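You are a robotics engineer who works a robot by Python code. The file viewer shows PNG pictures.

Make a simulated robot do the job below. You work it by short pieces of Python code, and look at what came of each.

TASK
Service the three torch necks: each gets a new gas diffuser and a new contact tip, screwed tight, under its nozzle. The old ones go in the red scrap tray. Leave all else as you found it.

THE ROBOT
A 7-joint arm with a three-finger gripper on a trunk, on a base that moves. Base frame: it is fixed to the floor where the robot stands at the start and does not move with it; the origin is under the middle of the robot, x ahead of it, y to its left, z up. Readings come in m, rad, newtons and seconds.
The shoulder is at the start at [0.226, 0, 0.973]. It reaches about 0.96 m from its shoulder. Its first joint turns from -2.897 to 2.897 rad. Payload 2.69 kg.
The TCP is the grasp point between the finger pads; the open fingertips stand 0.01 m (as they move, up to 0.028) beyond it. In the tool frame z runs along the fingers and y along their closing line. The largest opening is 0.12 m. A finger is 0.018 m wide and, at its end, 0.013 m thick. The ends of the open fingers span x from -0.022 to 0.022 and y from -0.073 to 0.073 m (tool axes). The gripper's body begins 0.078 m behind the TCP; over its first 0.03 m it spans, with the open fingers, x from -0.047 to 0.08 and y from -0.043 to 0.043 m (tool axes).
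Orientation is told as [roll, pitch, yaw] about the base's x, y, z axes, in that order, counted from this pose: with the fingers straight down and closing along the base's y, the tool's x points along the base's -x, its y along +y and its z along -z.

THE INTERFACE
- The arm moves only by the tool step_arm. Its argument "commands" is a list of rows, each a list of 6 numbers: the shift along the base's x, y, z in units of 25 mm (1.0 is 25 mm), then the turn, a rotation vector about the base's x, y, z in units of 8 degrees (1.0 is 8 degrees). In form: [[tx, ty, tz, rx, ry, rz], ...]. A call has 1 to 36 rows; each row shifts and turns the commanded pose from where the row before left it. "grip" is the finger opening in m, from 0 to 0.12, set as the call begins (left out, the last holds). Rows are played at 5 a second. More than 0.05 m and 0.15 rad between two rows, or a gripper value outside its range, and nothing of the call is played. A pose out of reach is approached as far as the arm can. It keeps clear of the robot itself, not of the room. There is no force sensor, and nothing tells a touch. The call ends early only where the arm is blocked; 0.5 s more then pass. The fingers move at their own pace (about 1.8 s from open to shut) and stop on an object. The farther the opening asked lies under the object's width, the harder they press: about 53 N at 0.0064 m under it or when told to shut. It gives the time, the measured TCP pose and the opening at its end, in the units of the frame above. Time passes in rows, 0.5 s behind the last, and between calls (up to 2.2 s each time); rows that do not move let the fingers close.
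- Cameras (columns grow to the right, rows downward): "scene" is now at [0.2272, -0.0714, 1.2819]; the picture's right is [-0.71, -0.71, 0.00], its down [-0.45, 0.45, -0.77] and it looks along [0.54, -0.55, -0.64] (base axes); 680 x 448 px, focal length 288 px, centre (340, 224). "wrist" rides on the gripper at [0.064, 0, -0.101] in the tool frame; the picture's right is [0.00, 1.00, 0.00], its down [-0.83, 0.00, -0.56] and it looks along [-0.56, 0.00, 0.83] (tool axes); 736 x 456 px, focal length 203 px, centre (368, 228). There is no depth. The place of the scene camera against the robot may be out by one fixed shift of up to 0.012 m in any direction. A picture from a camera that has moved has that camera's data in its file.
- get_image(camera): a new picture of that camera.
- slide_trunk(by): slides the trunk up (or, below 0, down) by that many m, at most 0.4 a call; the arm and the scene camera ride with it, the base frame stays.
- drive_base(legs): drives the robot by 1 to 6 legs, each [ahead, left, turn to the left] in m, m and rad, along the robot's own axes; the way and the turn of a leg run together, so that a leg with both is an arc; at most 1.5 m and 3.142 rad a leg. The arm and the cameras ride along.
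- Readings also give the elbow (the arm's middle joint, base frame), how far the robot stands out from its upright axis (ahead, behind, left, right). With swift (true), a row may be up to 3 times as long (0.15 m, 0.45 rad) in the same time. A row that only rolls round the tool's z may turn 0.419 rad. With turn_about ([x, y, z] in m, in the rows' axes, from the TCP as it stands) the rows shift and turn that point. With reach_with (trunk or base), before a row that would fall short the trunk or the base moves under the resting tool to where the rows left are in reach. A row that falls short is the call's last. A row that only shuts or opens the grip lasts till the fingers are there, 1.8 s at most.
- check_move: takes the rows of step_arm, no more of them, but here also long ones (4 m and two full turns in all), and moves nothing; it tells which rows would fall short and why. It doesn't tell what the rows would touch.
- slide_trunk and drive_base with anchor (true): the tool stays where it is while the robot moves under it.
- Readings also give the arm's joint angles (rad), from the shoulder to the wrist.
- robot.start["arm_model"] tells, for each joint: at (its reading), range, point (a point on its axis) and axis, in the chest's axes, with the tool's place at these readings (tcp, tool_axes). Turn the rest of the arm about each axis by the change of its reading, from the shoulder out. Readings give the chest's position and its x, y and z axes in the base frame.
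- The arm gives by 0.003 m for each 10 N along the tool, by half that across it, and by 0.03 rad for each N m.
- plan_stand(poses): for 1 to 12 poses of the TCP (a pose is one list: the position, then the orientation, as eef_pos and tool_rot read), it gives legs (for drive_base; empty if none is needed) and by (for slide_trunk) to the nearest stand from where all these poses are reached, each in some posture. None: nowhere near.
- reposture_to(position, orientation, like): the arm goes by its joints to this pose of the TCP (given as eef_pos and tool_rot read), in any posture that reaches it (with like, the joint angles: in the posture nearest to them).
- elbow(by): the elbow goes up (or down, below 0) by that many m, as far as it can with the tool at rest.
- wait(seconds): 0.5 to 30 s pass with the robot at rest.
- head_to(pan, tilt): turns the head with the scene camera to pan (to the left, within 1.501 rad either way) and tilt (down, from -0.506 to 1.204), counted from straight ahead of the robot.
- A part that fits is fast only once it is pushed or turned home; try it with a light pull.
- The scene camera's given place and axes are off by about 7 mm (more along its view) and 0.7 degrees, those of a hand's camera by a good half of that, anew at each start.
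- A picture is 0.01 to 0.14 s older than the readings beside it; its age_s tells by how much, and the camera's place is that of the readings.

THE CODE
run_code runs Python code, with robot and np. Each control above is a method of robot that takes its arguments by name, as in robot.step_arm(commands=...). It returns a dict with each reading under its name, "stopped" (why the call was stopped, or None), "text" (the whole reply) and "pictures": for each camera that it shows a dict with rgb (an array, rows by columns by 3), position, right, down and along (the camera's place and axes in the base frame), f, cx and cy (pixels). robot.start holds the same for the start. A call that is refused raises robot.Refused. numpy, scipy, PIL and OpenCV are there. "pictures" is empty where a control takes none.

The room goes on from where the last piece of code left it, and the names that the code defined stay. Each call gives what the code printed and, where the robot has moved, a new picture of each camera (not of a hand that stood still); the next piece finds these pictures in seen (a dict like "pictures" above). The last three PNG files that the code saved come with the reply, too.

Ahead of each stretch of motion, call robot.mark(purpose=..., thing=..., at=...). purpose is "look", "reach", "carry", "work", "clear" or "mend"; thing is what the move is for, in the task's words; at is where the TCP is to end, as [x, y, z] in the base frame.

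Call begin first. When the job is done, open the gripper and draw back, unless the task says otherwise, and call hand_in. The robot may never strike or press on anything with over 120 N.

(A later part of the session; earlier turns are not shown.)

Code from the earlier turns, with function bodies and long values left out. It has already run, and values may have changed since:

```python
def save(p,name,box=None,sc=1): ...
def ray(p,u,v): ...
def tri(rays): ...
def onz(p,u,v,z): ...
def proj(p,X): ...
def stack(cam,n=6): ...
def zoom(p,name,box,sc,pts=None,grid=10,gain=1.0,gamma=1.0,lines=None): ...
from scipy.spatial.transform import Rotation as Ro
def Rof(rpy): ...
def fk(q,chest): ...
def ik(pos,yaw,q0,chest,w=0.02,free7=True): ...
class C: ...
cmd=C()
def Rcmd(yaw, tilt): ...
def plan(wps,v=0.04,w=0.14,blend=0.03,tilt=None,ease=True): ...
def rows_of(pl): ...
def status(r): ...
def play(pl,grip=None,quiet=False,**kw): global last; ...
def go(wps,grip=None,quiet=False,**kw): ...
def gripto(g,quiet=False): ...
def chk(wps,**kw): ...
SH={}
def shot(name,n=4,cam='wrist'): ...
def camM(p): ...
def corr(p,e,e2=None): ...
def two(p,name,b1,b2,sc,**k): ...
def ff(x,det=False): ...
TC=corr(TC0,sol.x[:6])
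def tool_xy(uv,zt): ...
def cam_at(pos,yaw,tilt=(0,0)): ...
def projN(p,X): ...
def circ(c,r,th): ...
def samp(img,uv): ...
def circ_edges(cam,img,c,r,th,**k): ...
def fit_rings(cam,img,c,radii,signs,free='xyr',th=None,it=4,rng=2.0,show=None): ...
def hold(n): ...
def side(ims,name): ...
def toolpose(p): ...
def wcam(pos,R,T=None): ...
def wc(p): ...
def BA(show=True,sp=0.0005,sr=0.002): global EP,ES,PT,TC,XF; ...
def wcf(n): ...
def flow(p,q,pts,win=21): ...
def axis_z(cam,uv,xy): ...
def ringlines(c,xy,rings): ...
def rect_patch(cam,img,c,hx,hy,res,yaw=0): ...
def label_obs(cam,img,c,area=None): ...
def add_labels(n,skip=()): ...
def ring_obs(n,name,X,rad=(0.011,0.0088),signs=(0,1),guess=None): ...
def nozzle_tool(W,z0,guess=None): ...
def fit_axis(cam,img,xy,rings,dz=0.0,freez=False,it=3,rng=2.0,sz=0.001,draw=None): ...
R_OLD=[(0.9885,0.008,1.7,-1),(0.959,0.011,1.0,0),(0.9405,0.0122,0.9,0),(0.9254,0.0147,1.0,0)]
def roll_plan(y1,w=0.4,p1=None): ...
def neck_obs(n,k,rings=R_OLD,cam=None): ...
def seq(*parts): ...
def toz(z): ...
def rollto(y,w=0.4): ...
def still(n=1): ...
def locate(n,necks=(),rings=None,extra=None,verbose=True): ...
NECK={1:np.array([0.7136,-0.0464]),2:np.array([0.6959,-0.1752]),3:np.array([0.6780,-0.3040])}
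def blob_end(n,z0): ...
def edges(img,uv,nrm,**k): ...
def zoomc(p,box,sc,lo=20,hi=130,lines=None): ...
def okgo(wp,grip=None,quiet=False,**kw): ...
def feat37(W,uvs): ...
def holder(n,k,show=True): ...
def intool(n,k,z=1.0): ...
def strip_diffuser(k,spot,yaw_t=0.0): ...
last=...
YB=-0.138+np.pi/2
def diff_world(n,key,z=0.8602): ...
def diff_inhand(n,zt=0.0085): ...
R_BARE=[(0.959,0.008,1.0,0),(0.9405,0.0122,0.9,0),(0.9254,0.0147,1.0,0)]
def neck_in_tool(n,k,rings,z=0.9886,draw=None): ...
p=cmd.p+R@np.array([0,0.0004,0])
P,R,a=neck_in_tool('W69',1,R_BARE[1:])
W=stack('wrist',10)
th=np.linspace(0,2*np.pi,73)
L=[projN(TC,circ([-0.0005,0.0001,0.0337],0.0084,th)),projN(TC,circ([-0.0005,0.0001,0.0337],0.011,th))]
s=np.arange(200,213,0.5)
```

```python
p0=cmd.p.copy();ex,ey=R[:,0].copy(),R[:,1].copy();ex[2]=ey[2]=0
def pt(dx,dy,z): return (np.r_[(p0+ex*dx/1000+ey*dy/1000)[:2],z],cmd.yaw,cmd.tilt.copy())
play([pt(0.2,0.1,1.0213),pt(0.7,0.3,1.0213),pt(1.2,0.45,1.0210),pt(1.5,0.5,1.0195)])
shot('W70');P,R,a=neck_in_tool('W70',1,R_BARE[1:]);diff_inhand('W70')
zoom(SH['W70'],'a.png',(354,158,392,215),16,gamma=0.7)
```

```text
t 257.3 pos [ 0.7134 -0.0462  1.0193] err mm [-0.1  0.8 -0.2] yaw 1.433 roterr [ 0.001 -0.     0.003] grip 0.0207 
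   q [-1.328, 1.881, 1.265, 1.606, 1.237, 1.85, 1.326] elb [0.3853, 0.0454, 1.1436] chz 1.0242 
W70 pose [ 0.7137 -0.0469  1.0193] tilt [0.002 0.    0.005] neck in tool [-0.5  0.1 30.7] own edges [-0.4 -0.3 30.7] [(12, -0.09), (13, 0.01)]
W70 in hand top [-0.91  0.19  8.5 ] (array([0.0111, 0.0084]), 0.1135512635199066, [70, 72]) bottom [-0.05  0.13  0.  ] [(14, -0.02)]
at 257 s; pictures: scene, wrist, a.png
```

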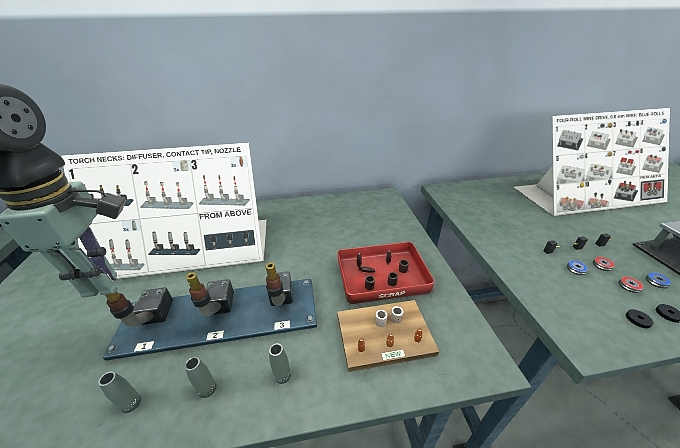

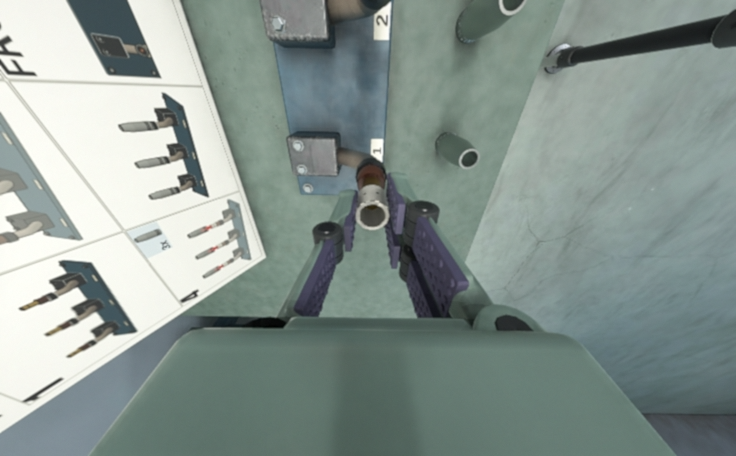

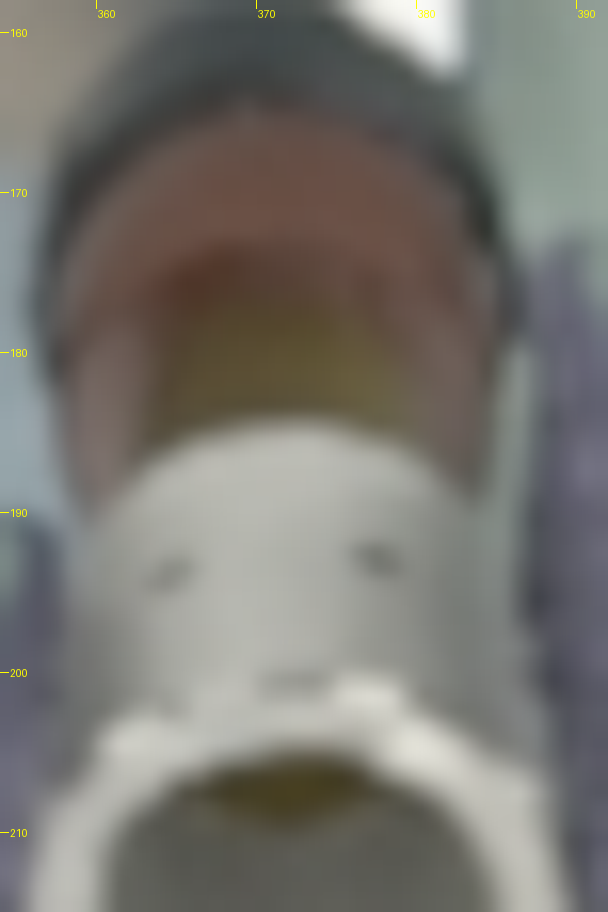

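```python
p=cmd.p-ex*0.0005
go([(p[0],p[1],0.997,YB,0.008),(p[0],p[1],0.9885,YB,0.004)])
shot('W71');P,R,a=neck_in_tool('W71',1,R_BARE[1:]);diff_inhand('W71')
play(seq(toz(0.9925),toz(0.995)))
shot('W72');P,R,a=neck_in_tool('W72',1,R_BARE[1:]);diff_inhand('W72')
side([zoom(SH[n],None,(340,155,410,240),8,gamma=0.7) for n in('W71','W72')],'a.png')
```

```text
t 258.9 pos [ 0.713 -0.047  0.993] err mm [-0.6 -0.5  4.5] yaw 1.433 roterr [ 0.003 -0.005  0.003] grip 0.0207 
   q [-1.342, 1.843, 1.293, 1.658, 1.271, 1.808, 1.309] elb [0.38, 0.0573, 1.1296] chz 1.0244 
W71 pose [ 0.7133 -0.0474  0.993 ] tilt [ 0.004 -0.007  0.006] neck in tool [-1.  -0.2  4.4] own edges [-1.  -0.2  4.4] [(11, -0.11), (13, 0.09)]
W71 in hand top [-0.52  0.15  8.5 ] (array([0.0112, 0.0086]), 0.24808122852820022, [64, 42]) bottom [ 0.03  0.24 -0.  ] [(15, -0.0)]
t 259.5 pos [ 0.713  -0.0469  0.9932] err mm [-0.6 -0.4 -1.8] yaw 1.433 roterr [ 0.003 -0.003  0.004] grip 0.0207 
   q [-1.342, 1.847, 1.292, 1.656, 1.269, 1.812, 1.311] elb [0.38, 0.0573, 1.1296] chz 1.0239 
W72 pose [ 0.7137 -0.0474  0.9927] tilt [ 0.003 -0.003  0.006] neck in tool [-0.9  0.2  4.1] own edges [-0.7 -0.3  4.1] [(12, -0.07), (13, 0.08)]
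W72 in hand top [-0.71  0.12  8.5 ] (array([0.0112, 0.0087]), 0.24089783612447657, [64, 41]) bottom [ 0.04  0.28 -0.  ] [(15, -0.01)]
at 260 s; pictures: scene, wrist, a.png
```

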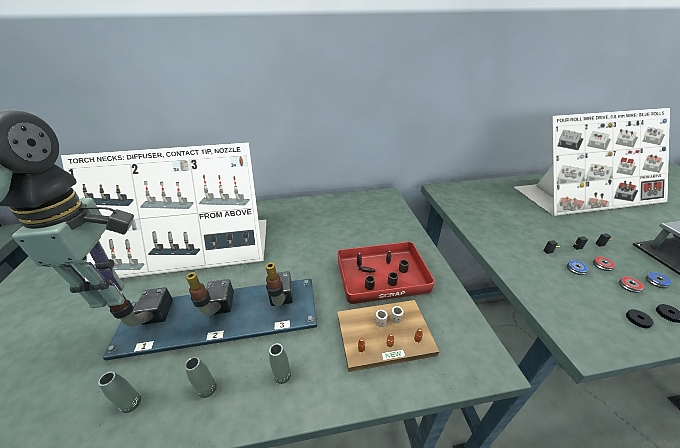

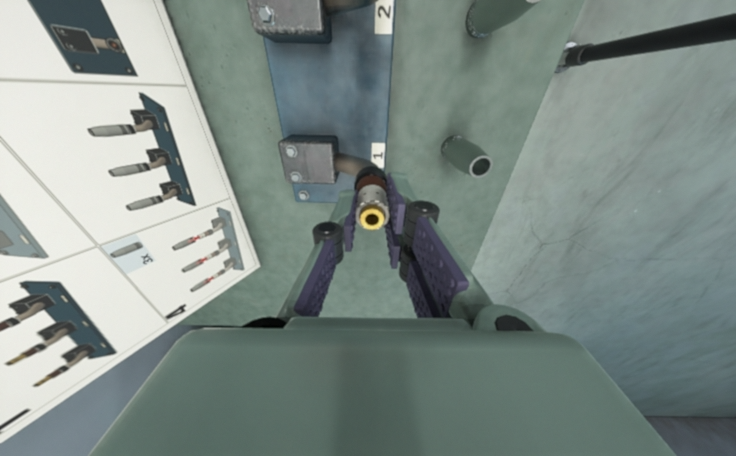

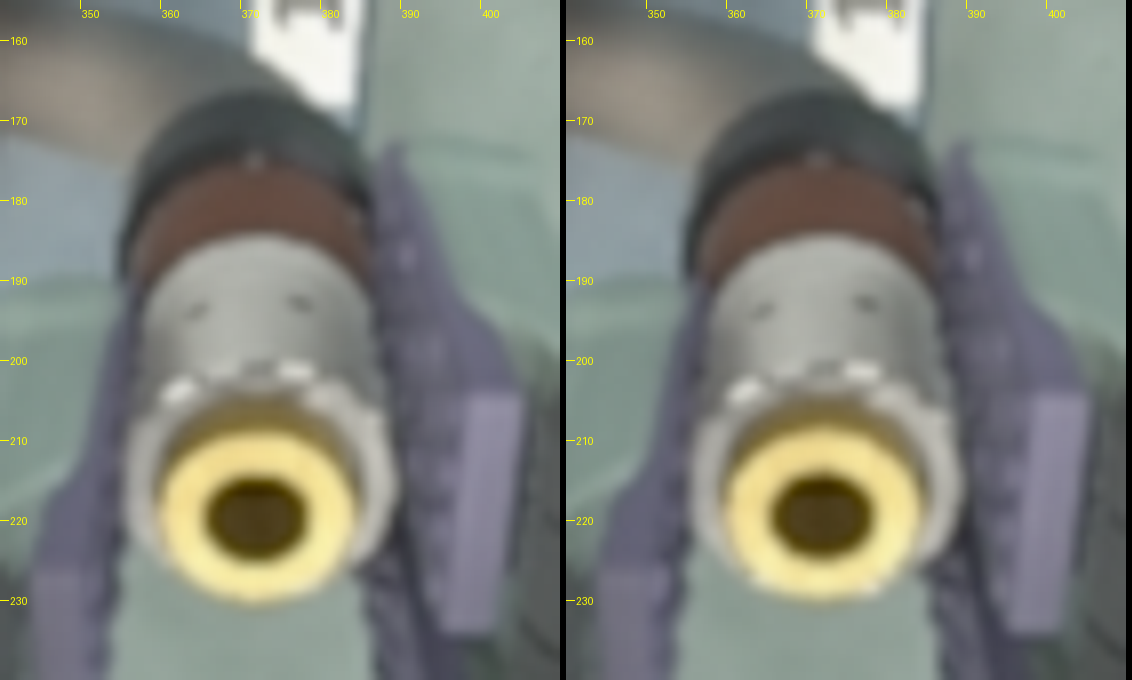

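```python
robot.mark(purpose="clear",thing="new gas diffuser for neck 1",at=[0.7136,-0.0464,1.05])
play(seq(toz(0.9935),still()),grip=0.034,quiet=True)
robot.mark(purpose="reach",thing="new gas diffuser",at=[0.61,-0.4933,0.8686])
p=cmd.p.copy()
okgo([(p[0],p[1],1.05,YB,0.03),(0.66,-0.30,1.05,YB),(0.611,-0.4925,0.97,YB),(0.6105,-0.4925,0.90,YB,0.03),(0.6105,-0.4925,0.8686,YB,0.012)],blend=0.03)
PT['dB'][:2]=[0.6099,-0.4933];PT['dC'][:2]=[0.6079,-0.527]
shot('W73');X,P,R=diff_world('W73','dB')
zoom(SH['W73'],'a.png',(330,120,430,250),6,gamma=0.9)
```

```text
t 264.5 pos [ 0.6099 -0.4949  0.8667] err mm [-0.6 -2.4 -1.9] yaw 1.433 roterr [ 0.002 -0.005  0.004] grip 0.0342 
   q [-0.51, 1.798, 1.48, 2.112, 1.333, 1.532, 0.093] elb [0.5895, -0.1314, 1.1067] chz 1.0238 
W73 dB (array([ 0.6102, -0.4936,  0.8602]), array([0.0113, 0.0081]), 0.22228112390328925, [60, 64]) in tool [-0.6 -0.2  6.3]
at 265 s; pictures: scene, wrist, a.png
```

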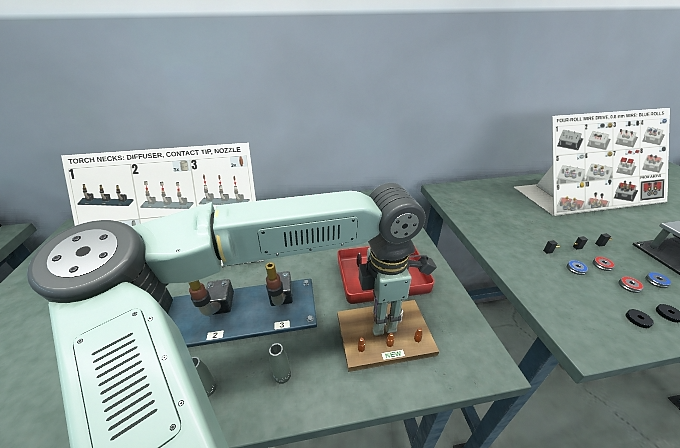

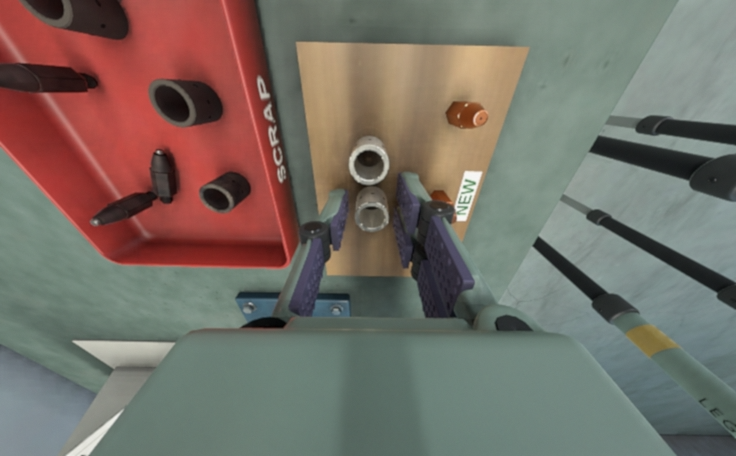

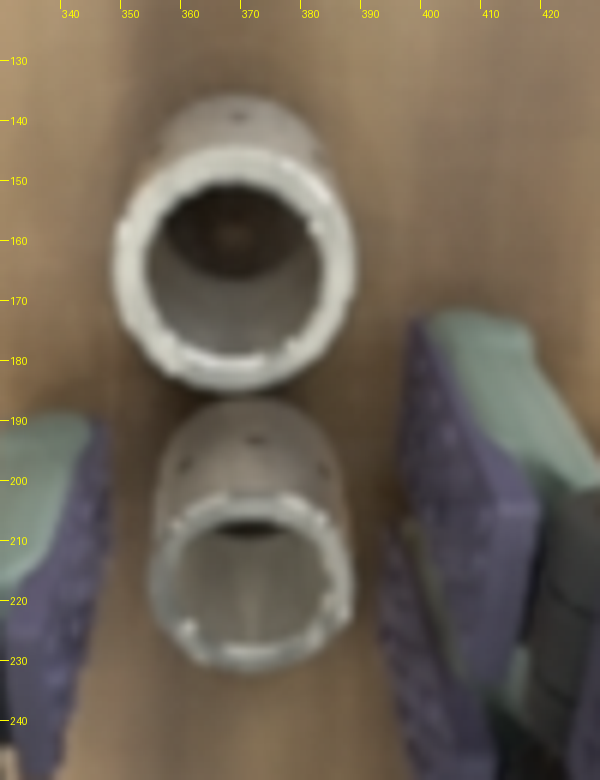

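```python
def diff_inhand(n,zt=None):
    W=SH[n]
    o=fit_rings(TC,W['rgb'],[-0.0005,0.0002,0.008 if zt is None else zt],[0.0111,0.0085],[-1,1],rng=2.0)
    if zt is None: o=fit_rings(TC,W['rgb'],o[0],[0.0111,0.0085],[-1,1],rng=1.5,free='xyz');zt=o[0][2]
    b,per,L=fit_axis(TC,W['rgb'],o[0][:2],[(zt+0.0252,0.011,1.1,-1)],rng=1.5)
    print(n,'in hand top',(o[0]*1000).round(2),o[1:],'bottom',(b*1000).round(2),per);return o[0],b
def fetch_diffuser(k,key,n1,n2,X,P,R):
    p=cmd.p+np.r_[(X-P)[:2]*0.7,np.clip(0.8686-P[2],-0.002,0.002)]
    play([(p,cmd.yaw,cmd.tilt)]*3,grip=0.018);assert 0.020<last['grip_width']<0.023
    shot(n1);zt=toolpose(SH[n1])[0][2]-0.8602;print('zt',zt)
    robot.mark(purpose="carry",thing="new gas diffuser for neck %d"%k,at=[*NECK[k],0.9926])
    x,y=NECK[k]+[0.0004,0.0004];zc=0.9886+zt+0.0252
    okgo([(p[0],p[1],0.90,YB,0.02),(p[0],p[1],1.055,YB),(x-0.006,y-0.03,1.055,YB),(x,y,1.05,YB,0.02),(x,y,zc+0.004,YB,0.01)],blend=0.035)
    shot(n2);t,b=diff_inhand(n2,zt);diff_inhand(n2);P,R,a=neck_in_tool(n2,k,R_BARE,draw='a.png')
    return zt,t,b,P,R,a
zt,t,b,P,R,a=fetch_diffuser(2,'dB','W74','W75',X,P,R)
```

```text
t 265.3 pos [ 0.6102 -0.494   0.8692] err mm [-0.5 -1.9 -1.4] yaw 1.433 roterr [ 0.003 -0.003  0.004] grip 0.0213 
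   q [-0.511, 1.801, 1.477, 2.11, 1.328, 1.536, 0.093] elb [0.5919, -0.1327, 1.1094] chz 1.0238 
zt 0.009246152419987275
t 269.2 pos [ 0.6949 -0.176   1.0269] err mm [-1.4 -1.2 -0.1] yaw 1.433 roterr [ 0.003 -0.003  0.004] grip 0.0213 
   q [-1.197, 1.873, 1.176, 1.819, 1.169, 1.859, 0.96] elb [0.4219, 0.0306, 1.1443] chz 1.0261 
W75 in hand top [-1.54  0.04  9.25] (array([0.0112, 0.0085]), 0.20017852337603562, [62, 72]) bottom [-0.67 -0.04  0.  ] [(11, 0.01)]
W75 in hand top [-1.39  0.04  9.03] (array([0.0111, 0.0085]), 0.165127307563137, [62, 71]) bottom [-0.58 -0.06  0.  ] [(11, -0.0)]
W75 pose [ 0.6952 -0.1755  1.0271] tilt [ 0.004 -0.004  0.007] neck in tool [-0.2 -0.5 38.5] own edges [-0.1 -0.6 38.5] [(3, -0.25), (12, -0.28), (13, 0.25)]
at 269 s; pictures: scene, wrist, a.png
```

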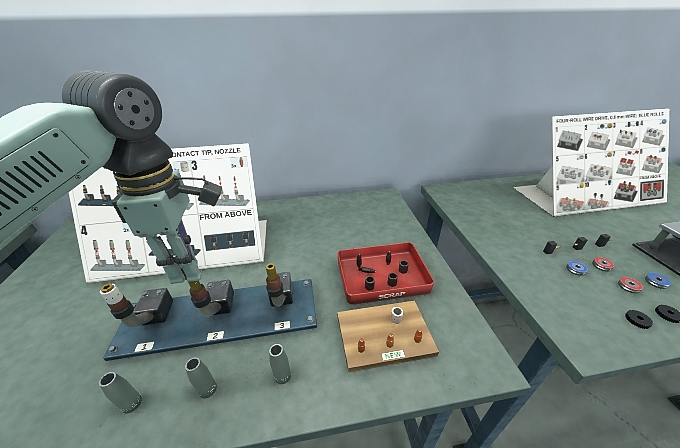

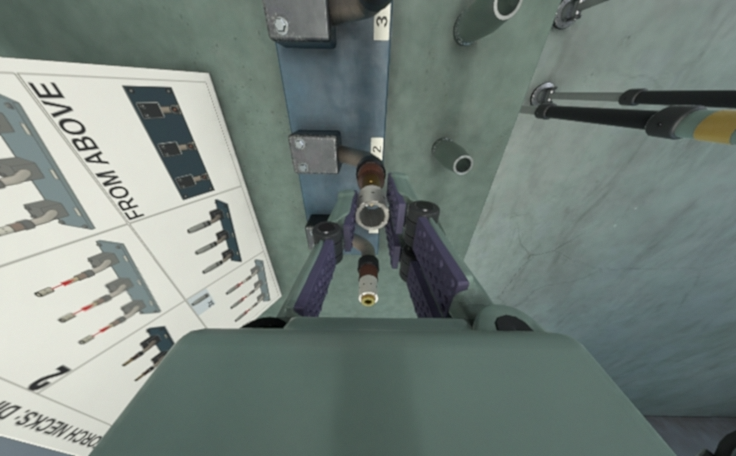

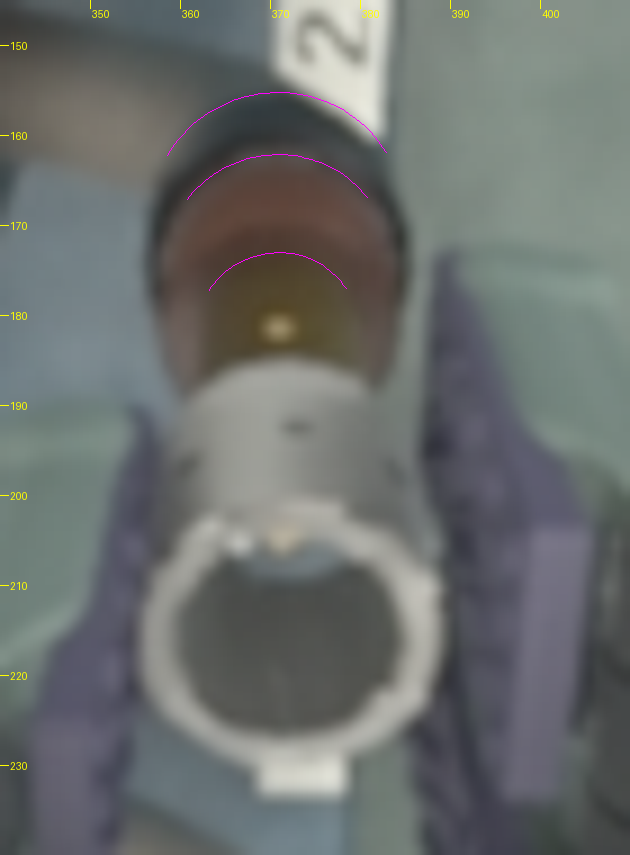

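```python
def enter(k,zc,dx,dy,R,depth=0.0035):
    """shift by dx,dy (mm, tool axes), then go down to just under contact height zc"""
    global p0,ex,ey
    p0=cmd.p.copy();ex,ey=R[:,0].copy(),R[:,1].copy();ex[2]=ey[2]=0
    play([pt(dx,dy,zc+0.0025),pt(dx,dy,zc+0.0005),pt(dx,dy,zc-0.0015),pt(dx,dy,zc-depth)])
    return last['eef_pos'][2]<zc-0.0015
def seat_diffuser(k,zs,n):
    p=cmd.p.copy()
    go([(p[0],p[1],zs+0.004,YB,0.008),(p[0],p[1],zs-0.004,YB,0.004)])
    shot(n);P,R,a=neck_in_tool(n,k,R_BARE[1:]);print('seat at',P[2],'expected',zs)
    play(seq(toz(zs),toz(zs+0.002)))
robot.mark(purpose="work",thing="new gas diffuser for neck 2",at=[*NECK[2],0.9934])
zc=0.9886+zt+0.0252
ok=enter(2,zc,1.05,-0.4,R);print(ok,zc)
shot('W76');P,R,a=neck_in_tool('W76',2,R_BARE[1:]);diff_inhand('W76',zt)
if ok and P[2]<zc-0.0015: seat_diffuser(2,0.959+zt+0.0252,'W77')
zoom(SH['W76'],'a.png',(354,158,392,215),14,gamma=0.7)
```

```text
t 270.3 pos [ 0.6956 -0.1762  1.0234] err mm [-1.  -0.3  3.9] yaw 1.433 roterr [ 0.003 -0.005  0.005] grip 0.0213 
   q [-1.196, 1.868, 1.182, 1.824, 1.176, 1.852, 0.955] elb [0.424, 0.0322, 1.1447] chz 1.0264 
False 1.0230461524199872
W76 pose [ 0.6963 -0.1762  1.022 ] tilt [ 0.005 -0.004  0.007] neck in tool [-0.8  0.7 33.4] own edges [-1.3  0.3 33.4] [(11, -0.02), (13, 0.15)]
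W76 in hand top [-1.59  0.03  9.25] (array([0.0111, 0.0084]), 0.18408415321117294, [60, 72]) bottom [-0.68 -0.04 -0.  ] [(13, 0.04)]
at 270 s; pictures: scene, wrist, a.png
```

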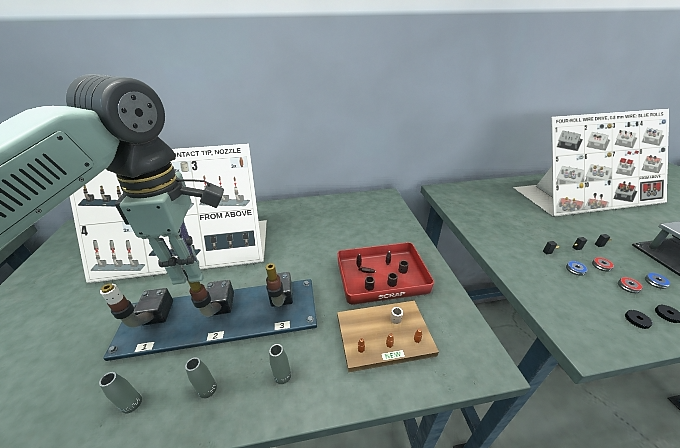

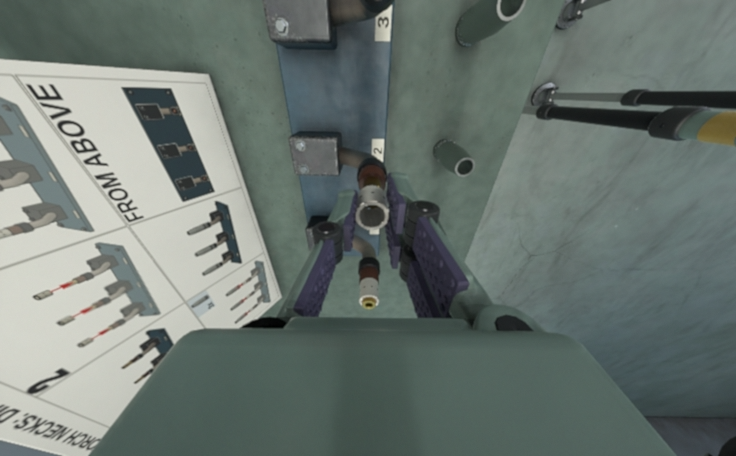

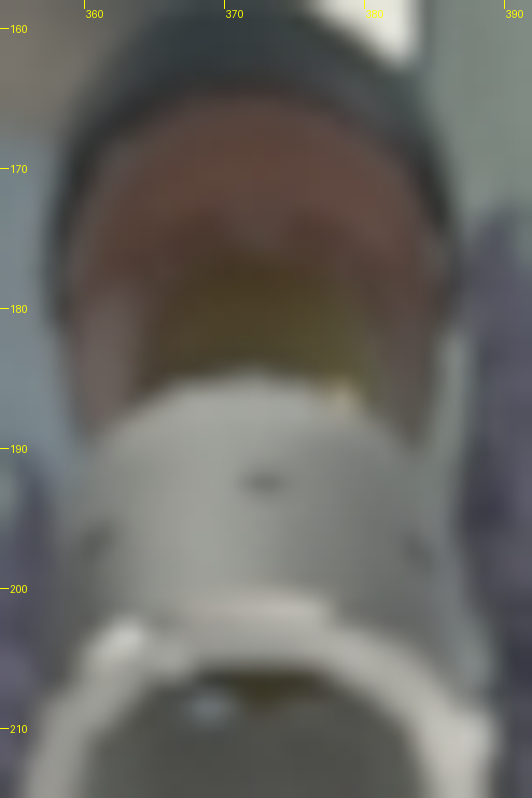

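```python
def slide(zc,dx,dy,R,depth=0.0035):
    global p0,ex,ey
    p0=cmd.p.copy();ex,ey=R[:,0].copy(),R[:,1].copy();ex[2]=ey[2]=0
    play([pt(dx*.2,dy*.2,zc-0.0012),pt(dx*.6,dy*.6,zc-0.0012),pt(dx,dy,zc-0.0015),pt(dx*1.15,dy*1.15,zc-depth)])
    return last['eef_pos'][2]<zc-0.0015
zc=1.0226
ok=slide(zc,0.1,1.0,R);print(ok)
shot('W78');P,R,a=neck_in_tool('W78',2,R_BARE[1:]);diff_inhand('W78',zt)
if ok and P[2]<zc-0.0015: seat_diffuser(2,0.959+zt+0.0250,'W79')
zoom(SH['W78'],'a.png',(354,158,392,215),14,gamma=0.7)
```

```text
t 271.3 pos [ 0.6951 -0.1762  1.0234] err mm [-0.3 -0.3  4.3] yaw 1.433 roterr [ 0.006 -0.011  0.003] grip 0.0213 
   q [-1.199, 1.868, 1.18, 1.829, 1.178, 1.848, 0.953] elb [0.4218, 0.0311, 1.1391] chz 1.0263 
False
W78 pose [ 0.6953 -0.1771  1.0229] tilt [ 0.005 -0.01   0.006] neck in tool [-1.7 -0.  34.3] own edges [-1.5  0.  34.3] [(11, -0.16), (13, 0.1)]
W78 in hand top [-1.62 -0.03  9.25] (array([0.0111, 0.0084]), 0.19066628648085157, [59, 72]) bottom [-0.69 -0.06  0.  ] [(12, 0.06)]
at 271 s; pictures: scene, wrist, a.png
```

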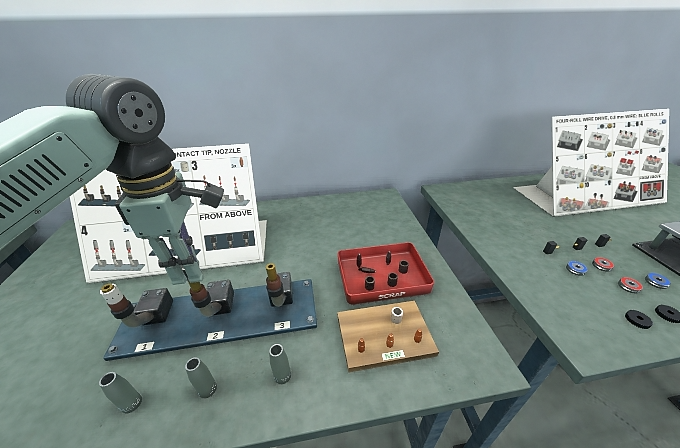

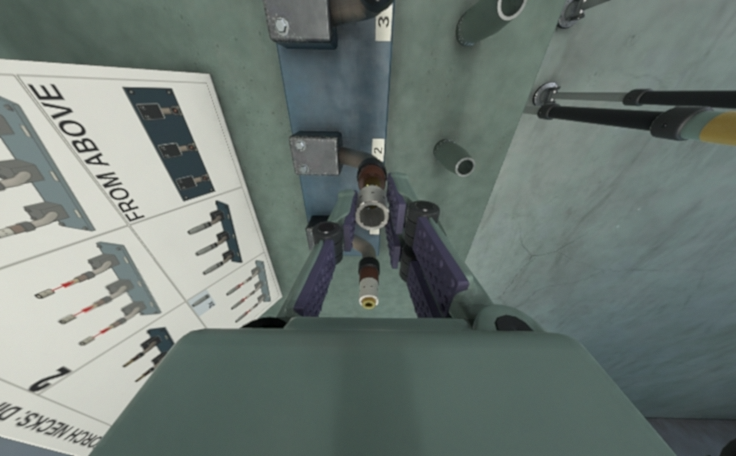

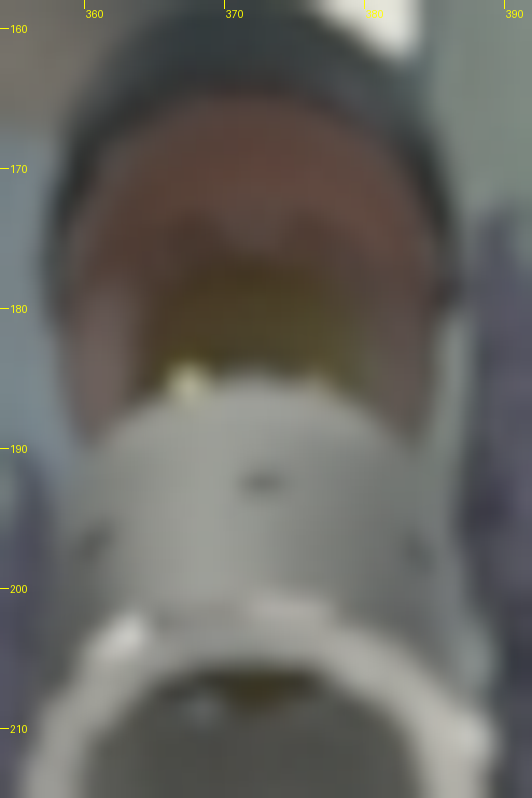

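```python
def spiral(zc,cx,cy,R,r=0.7,n=6,press=0.001,depth=0.003,a0=0):
    global p0,ex,ey
    p0=cmd.p.copy();ex,ey=R[:,0].copy(),R[:,1].copy();ex[2]=ey[2]=0
    pl=[pt(cx,cy,zc-press*0.6)]
    for i in range(n): a=a0+i*2*np.pi*0.4;pl.append(pt(cx+r*np.cos(a),cy+r*np.sin(a),zc-press))
    pl+=[pt(cx,cy,zc-press),pt(cx,cy,zc-depth)]
    play(pl);return last['eef_pos'][2]<zc-0.0015
zc=1.0229
ok=spiral(zc,-0.5,-0.2,R,a0=np.pi*0.75);print(ok)
shot('W80');P,R,a=neck_in_tool('W80',2,R_BARE[1:]);diff_inhand('W80',zt)
if ok and P[2]<zc-0.0015: seat_diffuser(2,0.959+zt+0.0250,'W81')
zoom(SH['W80'],'a.png',(354,158,392,215),14,gamma=0.7)
```

```text
t 273.3 pos [ 0.6947 -0.177   1.0224] err mm [-1.  -1.6  2.5] yaw 1.433 roterr [ 0.002 -0.005  0.003] grip 0.0213 
   q [-1.197, 1.868, 1.18, 1.827, 1.175, 1.852, 0.955] elb [0.4236, 0.0318, 1.1447] chz 1.0263 
False
W80 pose [ 0.6949 -0.1774  1.0227] tilt [ 0.003 -0.005  0.006] neck in tool [-2.2 -0.5 34.1] own edges [-1.7 -0.6 34.1] [(12, -0.11), (13, 0.08)]
W80 in hand top [-1.64 -0.03  9.25] (array([0.0111, 0.0085]), 0.19158304725364217, [60, 72]) bottom [-0.5  -0.25  0.  ] [(13, -0.01)]
at 273 s; pictures: scene, wrist, a.png
```

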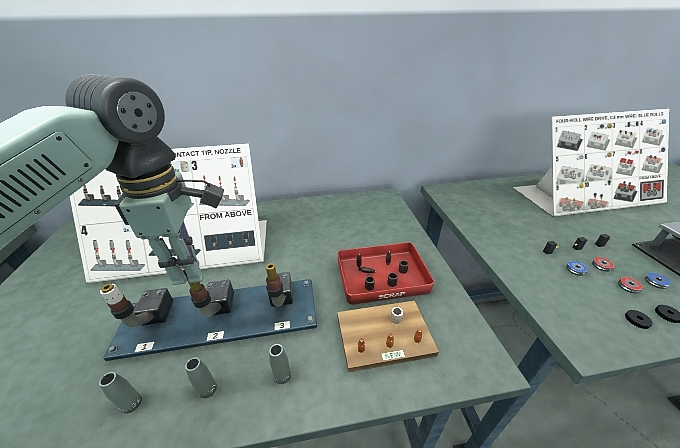

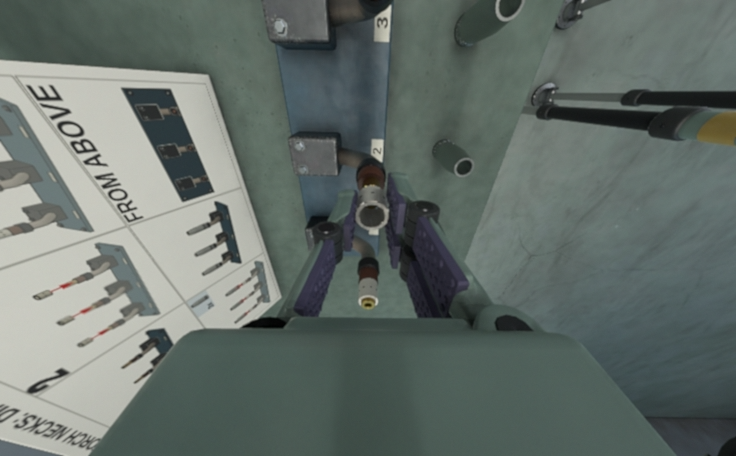

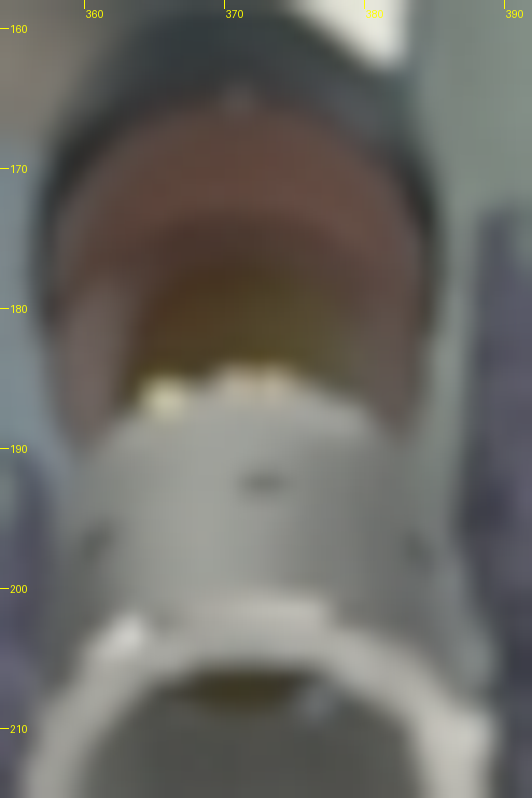

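```python
ok=slide(1.0230,-1.3,-0.35,R);print(ok)
shot('W82');P,R,a=neck_in_tool('W82',2,R_BARE[1:]);diff_inhand('W82',zt)
if ok and P[2]<zc-0.0015: seat_diffuser(2,0.959+zt+0.0250,'W83')
zoom(SH['W82'],'a.png',(354,158,392,215),14,gamma=0.7)
```

```text
t 274.4 pos [ 0.6965 -0.1755  1.0221] err mm [ 0.2 -1.5  2.6] yaw 1.433 roterr [ 0.002 -0.     0.003] grip 0.0213 
   q [-1.197, 1.864, 1.185, 1.824, 1.176, 1.852, 0.96] elb [0.4256, 0.0334, 1.142] chz 1.0261 
False
W82 pose [ 0.6962 -0.1762  1.0213] tilt [ 0.001 -0.001  0.006] neck in tool [-0.9  0.4 32.7] own edges [-0.7  0.2 32.7] [(12, 0.04), (13, -0.01)]
W82 in hand top [-1.61 -0.01  9.25] (array([0.0111, 0.0084]), 0.1856727958441718, [59, 72]) bottom [-0.62 -0.36 -0.  ] [(11, -0.1)]
at 274 s; pictures: scene, wrist, a.png
```

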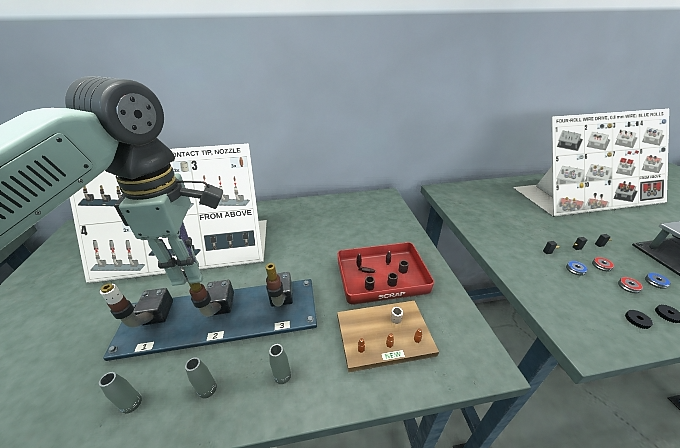

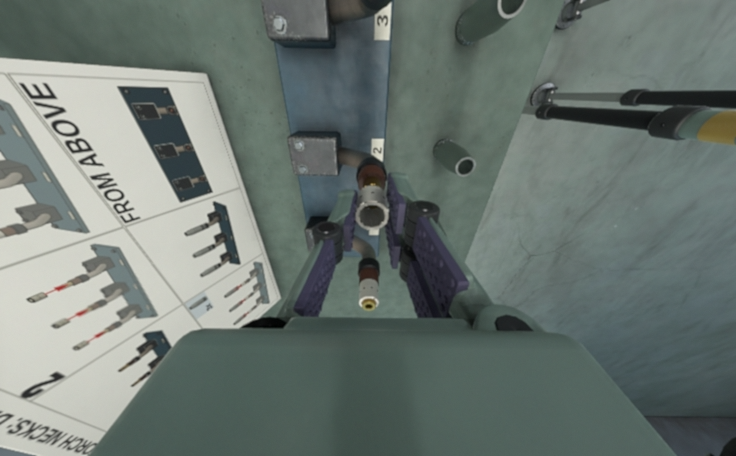

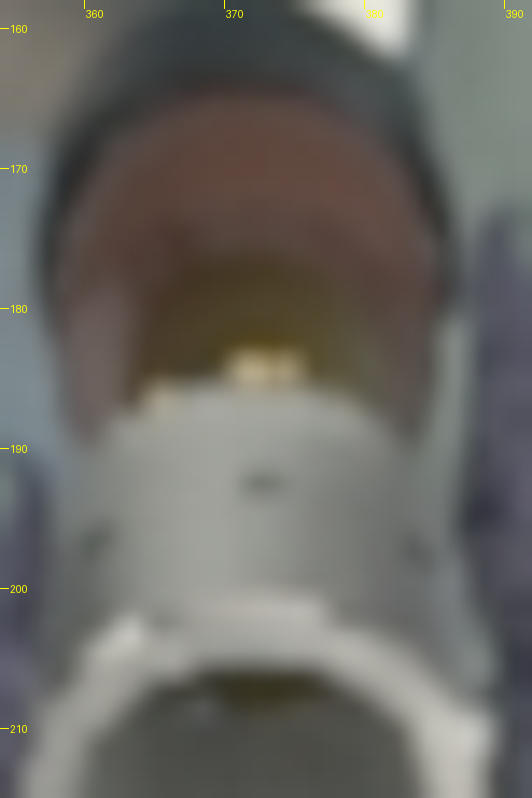

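```python
p=cmd.p+R@np.array([0,0.0003,0])
play([(np.r_[p[:2],1.017],YB,cmd.tilt)])
shot('W84');P,R,a=neck_in_tool('W84',2,R_BARE[1:]);diff_inhand('W84',zt)
if P[2]<1.0205: seat_diffuser(2,0.959+zt+0.0250,'W85')
zoom(SH['W84'],'a.png',(354,158,392,215),14,gamma=0.7)
```

```text
t 274.8 pos [ 0.696  -0.1752  1.0166] err mm [ 0.  -1.3 -0.4] yaw 1.433 roterr [ 0.001 -0.005  0.002] grip 0.0213 
   q [-1.203, 1.859, 1.185, 1.836, 1.182, 1.845, 0.956] elb [0.4212, 0.0328, 1.1417] chz 1.0261 
W84 pose [ 0.6961 -0.1757  1.0172] tilt [ 0.002 -0.006  0.005] neck in tool [-0.4  0.4 28.6] own edges [-0.3 -0.5 28.6] [(11, -0.05), (12, 0.06)]
W84 in hand top [-1.61 -0.02  9.25] (array([0.0111, 0.0084]), 0.18359125622483496, [63, 72]) bottom [-0.75  0.05  0.  ] [(13, 0.0)]
t 276.1 pos [ 0.6951 -0.1764  0.9921] err mm [-0.9 -2.5  2.9] yaw 1.433 roterr [ 0.001 -0.009  0.006] grip 0.0213 
   q [-1.234, 1.887, 1.257, 1.878, 1.176, 1.752, 0.969] elb [0.4117, 0.0359, 1.1459] chz 1.0253 
W85 pose [ 0.6952 -0.1763  0.9928] tilt [ 0.002 -0.009  0.008] neck in tool [-1.1 -0.5  4.2] own edges [-0.5 -0.5  4.2] [(12, -0.06), (13, 0.1)]
seat at 0.9927787466267093 expected 0.9932461524199873
t 276.8 pos [ 0.6965 -0.1756  0.9947] err mm [ 0.5 -1.7 -0.5] yaw 1.433 roterr [ 0.    -0.004  0.004] grip 0.0213 
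   q [-1.234, 1.89, 1.255, 1.874, 1.171, 1.758, 0.969] elb [0.4101, 0.0382, 1.1486] chz 1.0242
at 277 s; pictures: scene, wrist, a.png
```

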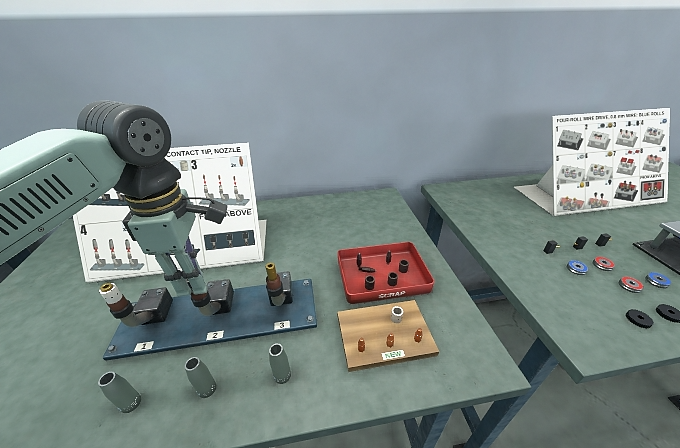

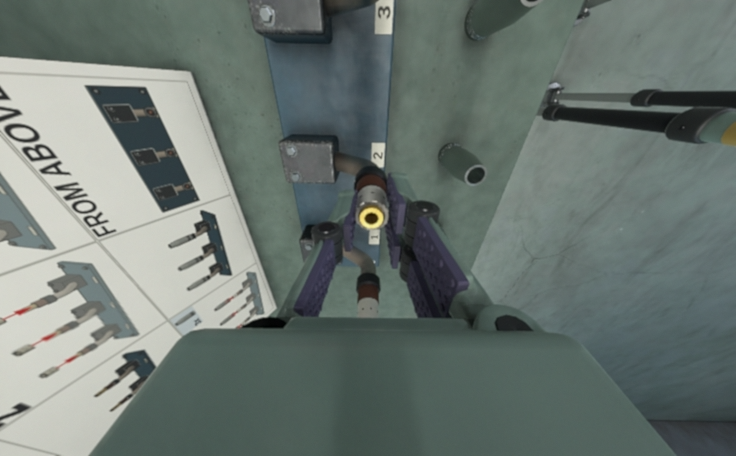

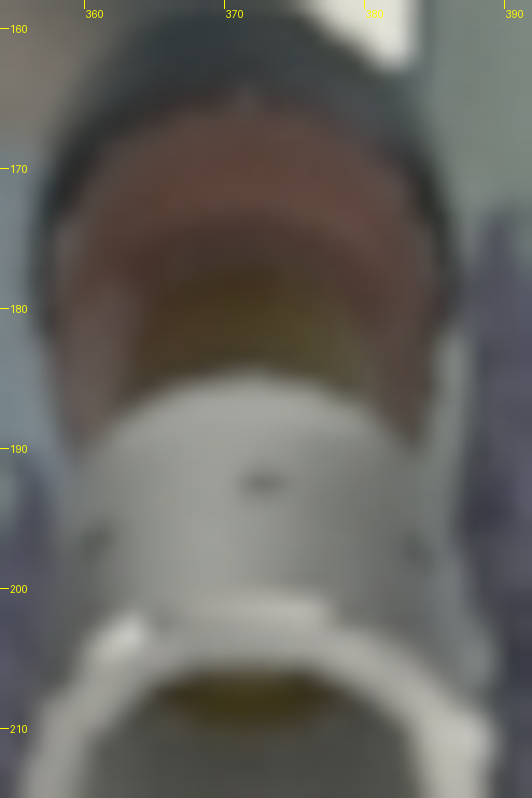

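```python
shot('W86');P,R,a=neck_in_tool('W86',2,R_BARE[1:]);diff_inhand('W86',zt)
pts=[(310,160),(382,18),(290,22),(378,155),(372,219)]
print(flow(SH['W85'],SH['W86'],pts,15));print(flow(SH['W71'],SH['W72'],pts,15))
def holder_z(n):
    o=fit_rings(TC,SH[n]['rgb'],[-0.0008,0,0.0043],[0.0079,0.0042],[-1,1],rng=2.0);return proj(TC,o[0]).round(2)
for n in('W45','W71','W72','W85','W86'): print(n,holder_z(n))
side([zoom(SH[n],None,(345,155,400,240),8,gamma=0.7) for n in('W72','W85','W86')],'a.png')
```

```text
W86 pose [ 0.6953 -0.1757  0.9938] tilt [ 0.    -0.005  0.007] neck in tool [-0.6 -0.5  5.2] own edges [-0.6 -0.7  5.2] [(12, 0.0), (13, -0.0)]
W86 in hand top [-0.26 -0.43  9.25] (array([0.0106, 0.0091]), 0.2580714588380771, [50, 33]) bottom [-0.69 -0.05 -0.  ] [(15, -0.09)]
[[-39.0558 -38.2263]
 [ -0.5263   0.8107]
 [  0.209    0.4355]
 [ -0.348   -0.0915]
 [  0.1286  -0.6118]]
[[-0.2755 -0.8756]
 [-0.7183  0.211 ]
 [-0.6502  0.0402]
 [-0.3809 -0.1616]
 [-0.0316 -0.2726]]
W45 [373.43 219.23]
W71 [372.11 219.94]
W72 [372.09 219.67]
W85 [371.32 219.26]
W86 [371.46 218.56]
at 277 s; pictures: a.png
```

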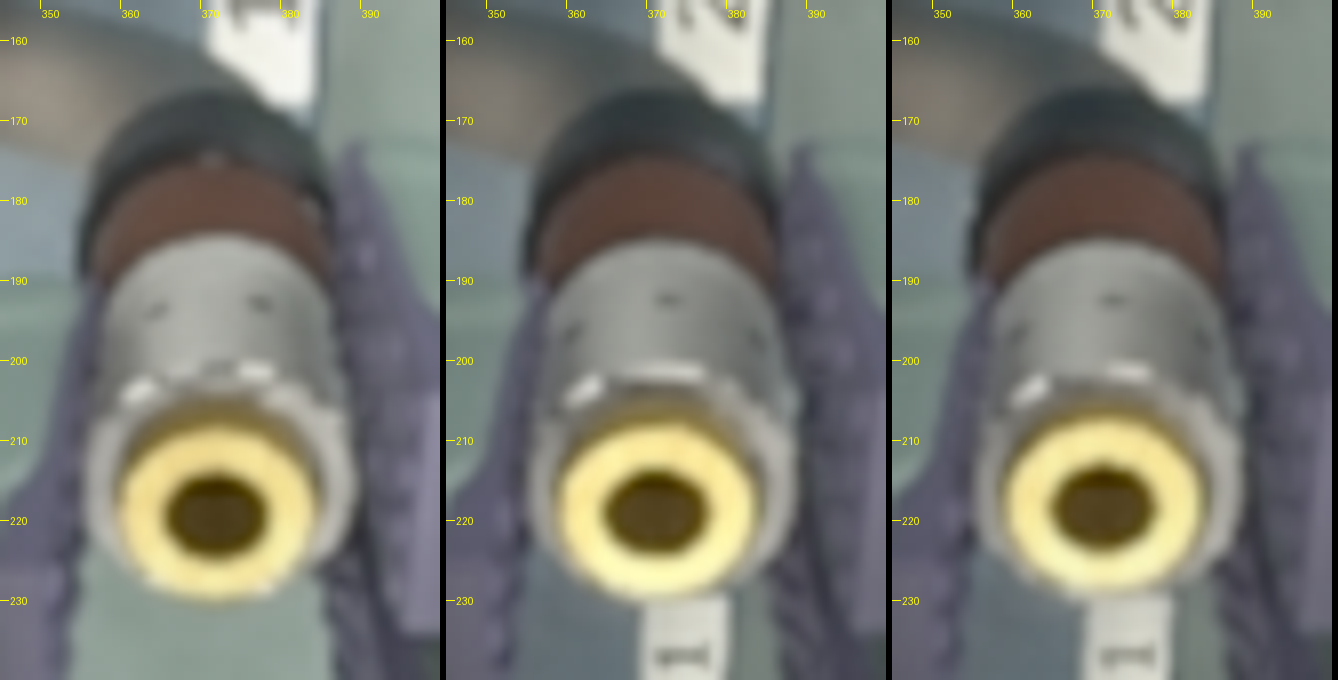

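```python
play(seq(toz(0.991),toz(0.9865),still()))
shot('W87');print(holder_z('W87'))
play(seq(toz(0.992),toz(0.9945),toz(0.9965)))
shot('W88');print(holder_z('W88'))
```

```text
t 277.5 pos [ 0.6956 -0.1756  0.9929] err mm [-0.4 -1.7  6.4] yaw 1.433 roterr [ 0.001 -0.011  0.004] grip 0.0213 
   q [-1.234, 1.885, 1.257, 1.878, 1.178, 1.752, 0.969] elb [0.4135, 0.0355, 1.1454] chz 1.0247 
[371.26 219.3 ]
t 278.4 pos [ 0.6956 -0.1738  0.9957] err mm [-0.4  0.1 -0.8] yaw 1.433 roterr [ 0.003 -0.002  0.004] grip 0.0213 
   q [-1.229, 1.892, 1.253, 1.868, 1.168, 1.763, 0.97] elb [0.412, 0.0336, 1.1462] chz 1.0248 
[371.65 216.96]
at 278 s; pictures: scene, wrist
```

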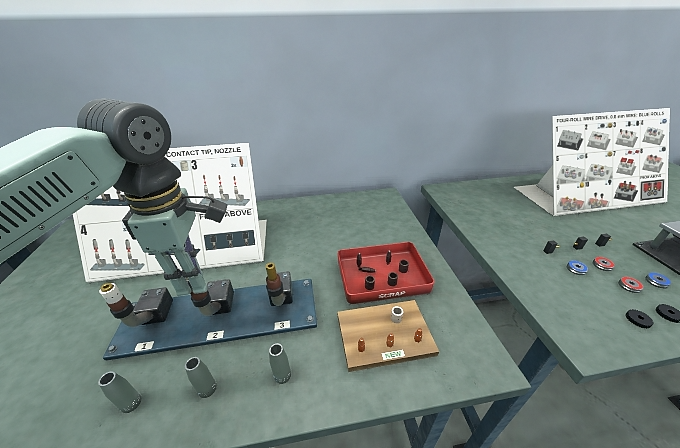

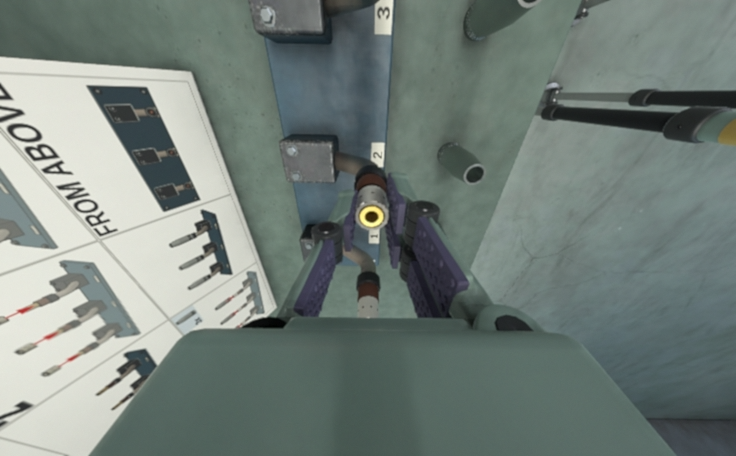

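```python
robot.mark(purpose="work",thing="new gas diffuser for neck 2",at=[*NECK[2],0.9934])
p=cmd.p+[0,-0.0003,0]
go([(p[0],p[1],1.0255,YB,0.01)])
shot('W89');P,R,a=neck_in_tool('W89',2,R_BARE);t,b=diff_inhand('W89',zt)
zoom(SH['W89'],'a.png',(354,158,392,215),14,gamma=0.7)
```

```text
t 279.9 pos [ 0.6948 -0.1767  1.0248] err mm [-1.2 -2.5 -0.7] yaw 1.433 roterr [ 0.003 -0.002  0.004] grip 0.0213 
   q [-1.22, 1.927, 1.213, 1.822, 1.127, 1.805, 0.981] elb [0.4133, 0.0279, 1.1613] chz 1.0249 
W89 pose [ 0.6943 -0.1766  1.0246] tilt [ 0.003 -0.002  0.007] neck in tool [-1.5 -1.4 36. ] own edges [-1.4 -1.4 36. ] [(11, 0.07), (9, -0.09), (13, 0.04)]
W89 in hand top [-1.59 -0.05  9.25] (array([0.0112, 0.0085]), 0.19522942746348346, [64, 72]) bottom [-0.8 -0.  -0. ] [(13, -0.06)]
at 280 s; pictures: scene, wrist, a.png
```

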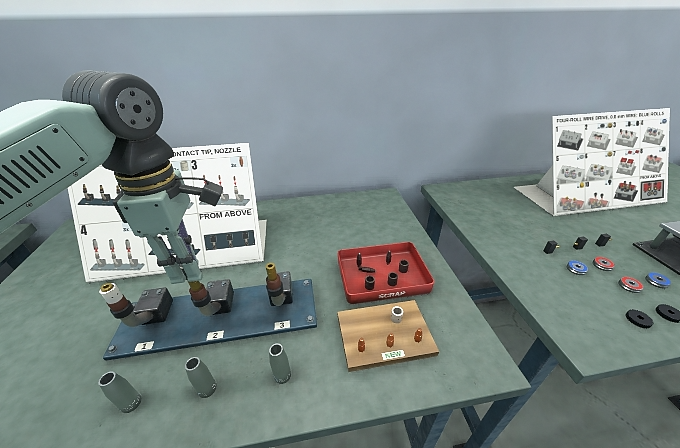

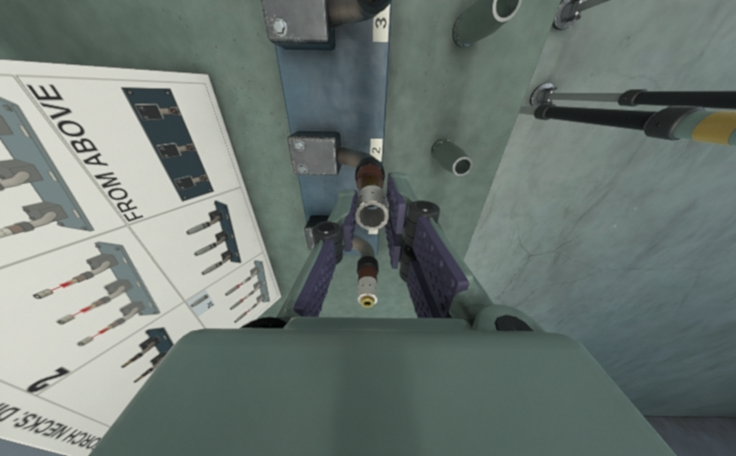

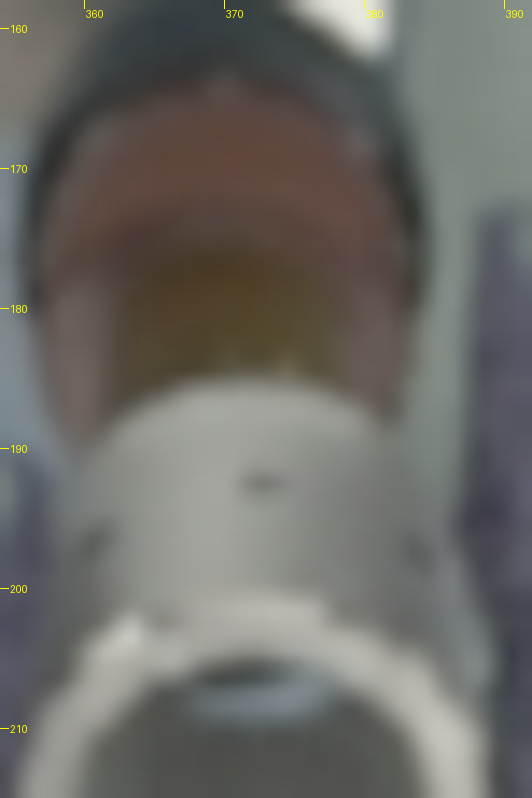

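```python
cnt=[100]
def nm(): cnt[0]+=1;return 'W%d'%cnt[0]
def align(k,target,z,rings,tol=0.35,maxit=2,zref=0.9886,a=None,R=None,gain=0.9):
    """correct in the air at height z until the neck's axis is at target (mm, tool axes)"""
    for i in range(maxit+1):
        if a is None:
            n=nm();shot(n);P,R,a=neck_in_tool(n,k,rings,z=zref)
        d=a[:2]*1000-target;print('  off',d.round(2))
        if np.linalg.norm(d)<tol or i==maxit: return d,R
        p=cmd.p+R@np.r_[d*gain/1000,0];play([(np.r_[p[:2],z],cmd.yaw,cmd.tilt)],quiet=True);a=None
d,R=align(2,np.array([-0.75,-0.15]),1.0245,R_BARE,a=a,R=R)
```

```text
off [-0.67 -1.25]
W101 pose [ 0.6962 -0.1749  1.0243] tilt [ 0.002 -0.002  0.007] neck in tool [ 0.5  0.4 35.7] own edges [ 0.5  0.5 35.7] [(12, 0.05), (12, -0.54), (13, 0.12)]
  off [1.24 0.57]
W102 pose [ 0.6958 -0.1764  1.0238] tilt [ 0.004 -0.003  0.006] neck in tool [-1.   0.2 35.2] own edges [-1.   0.1 35.2] [(11, 0.13), (12, -0.18), (12, 0.01)]
  off [-0.24  0.29]
at 281 s; pictures: scene, wrist
```

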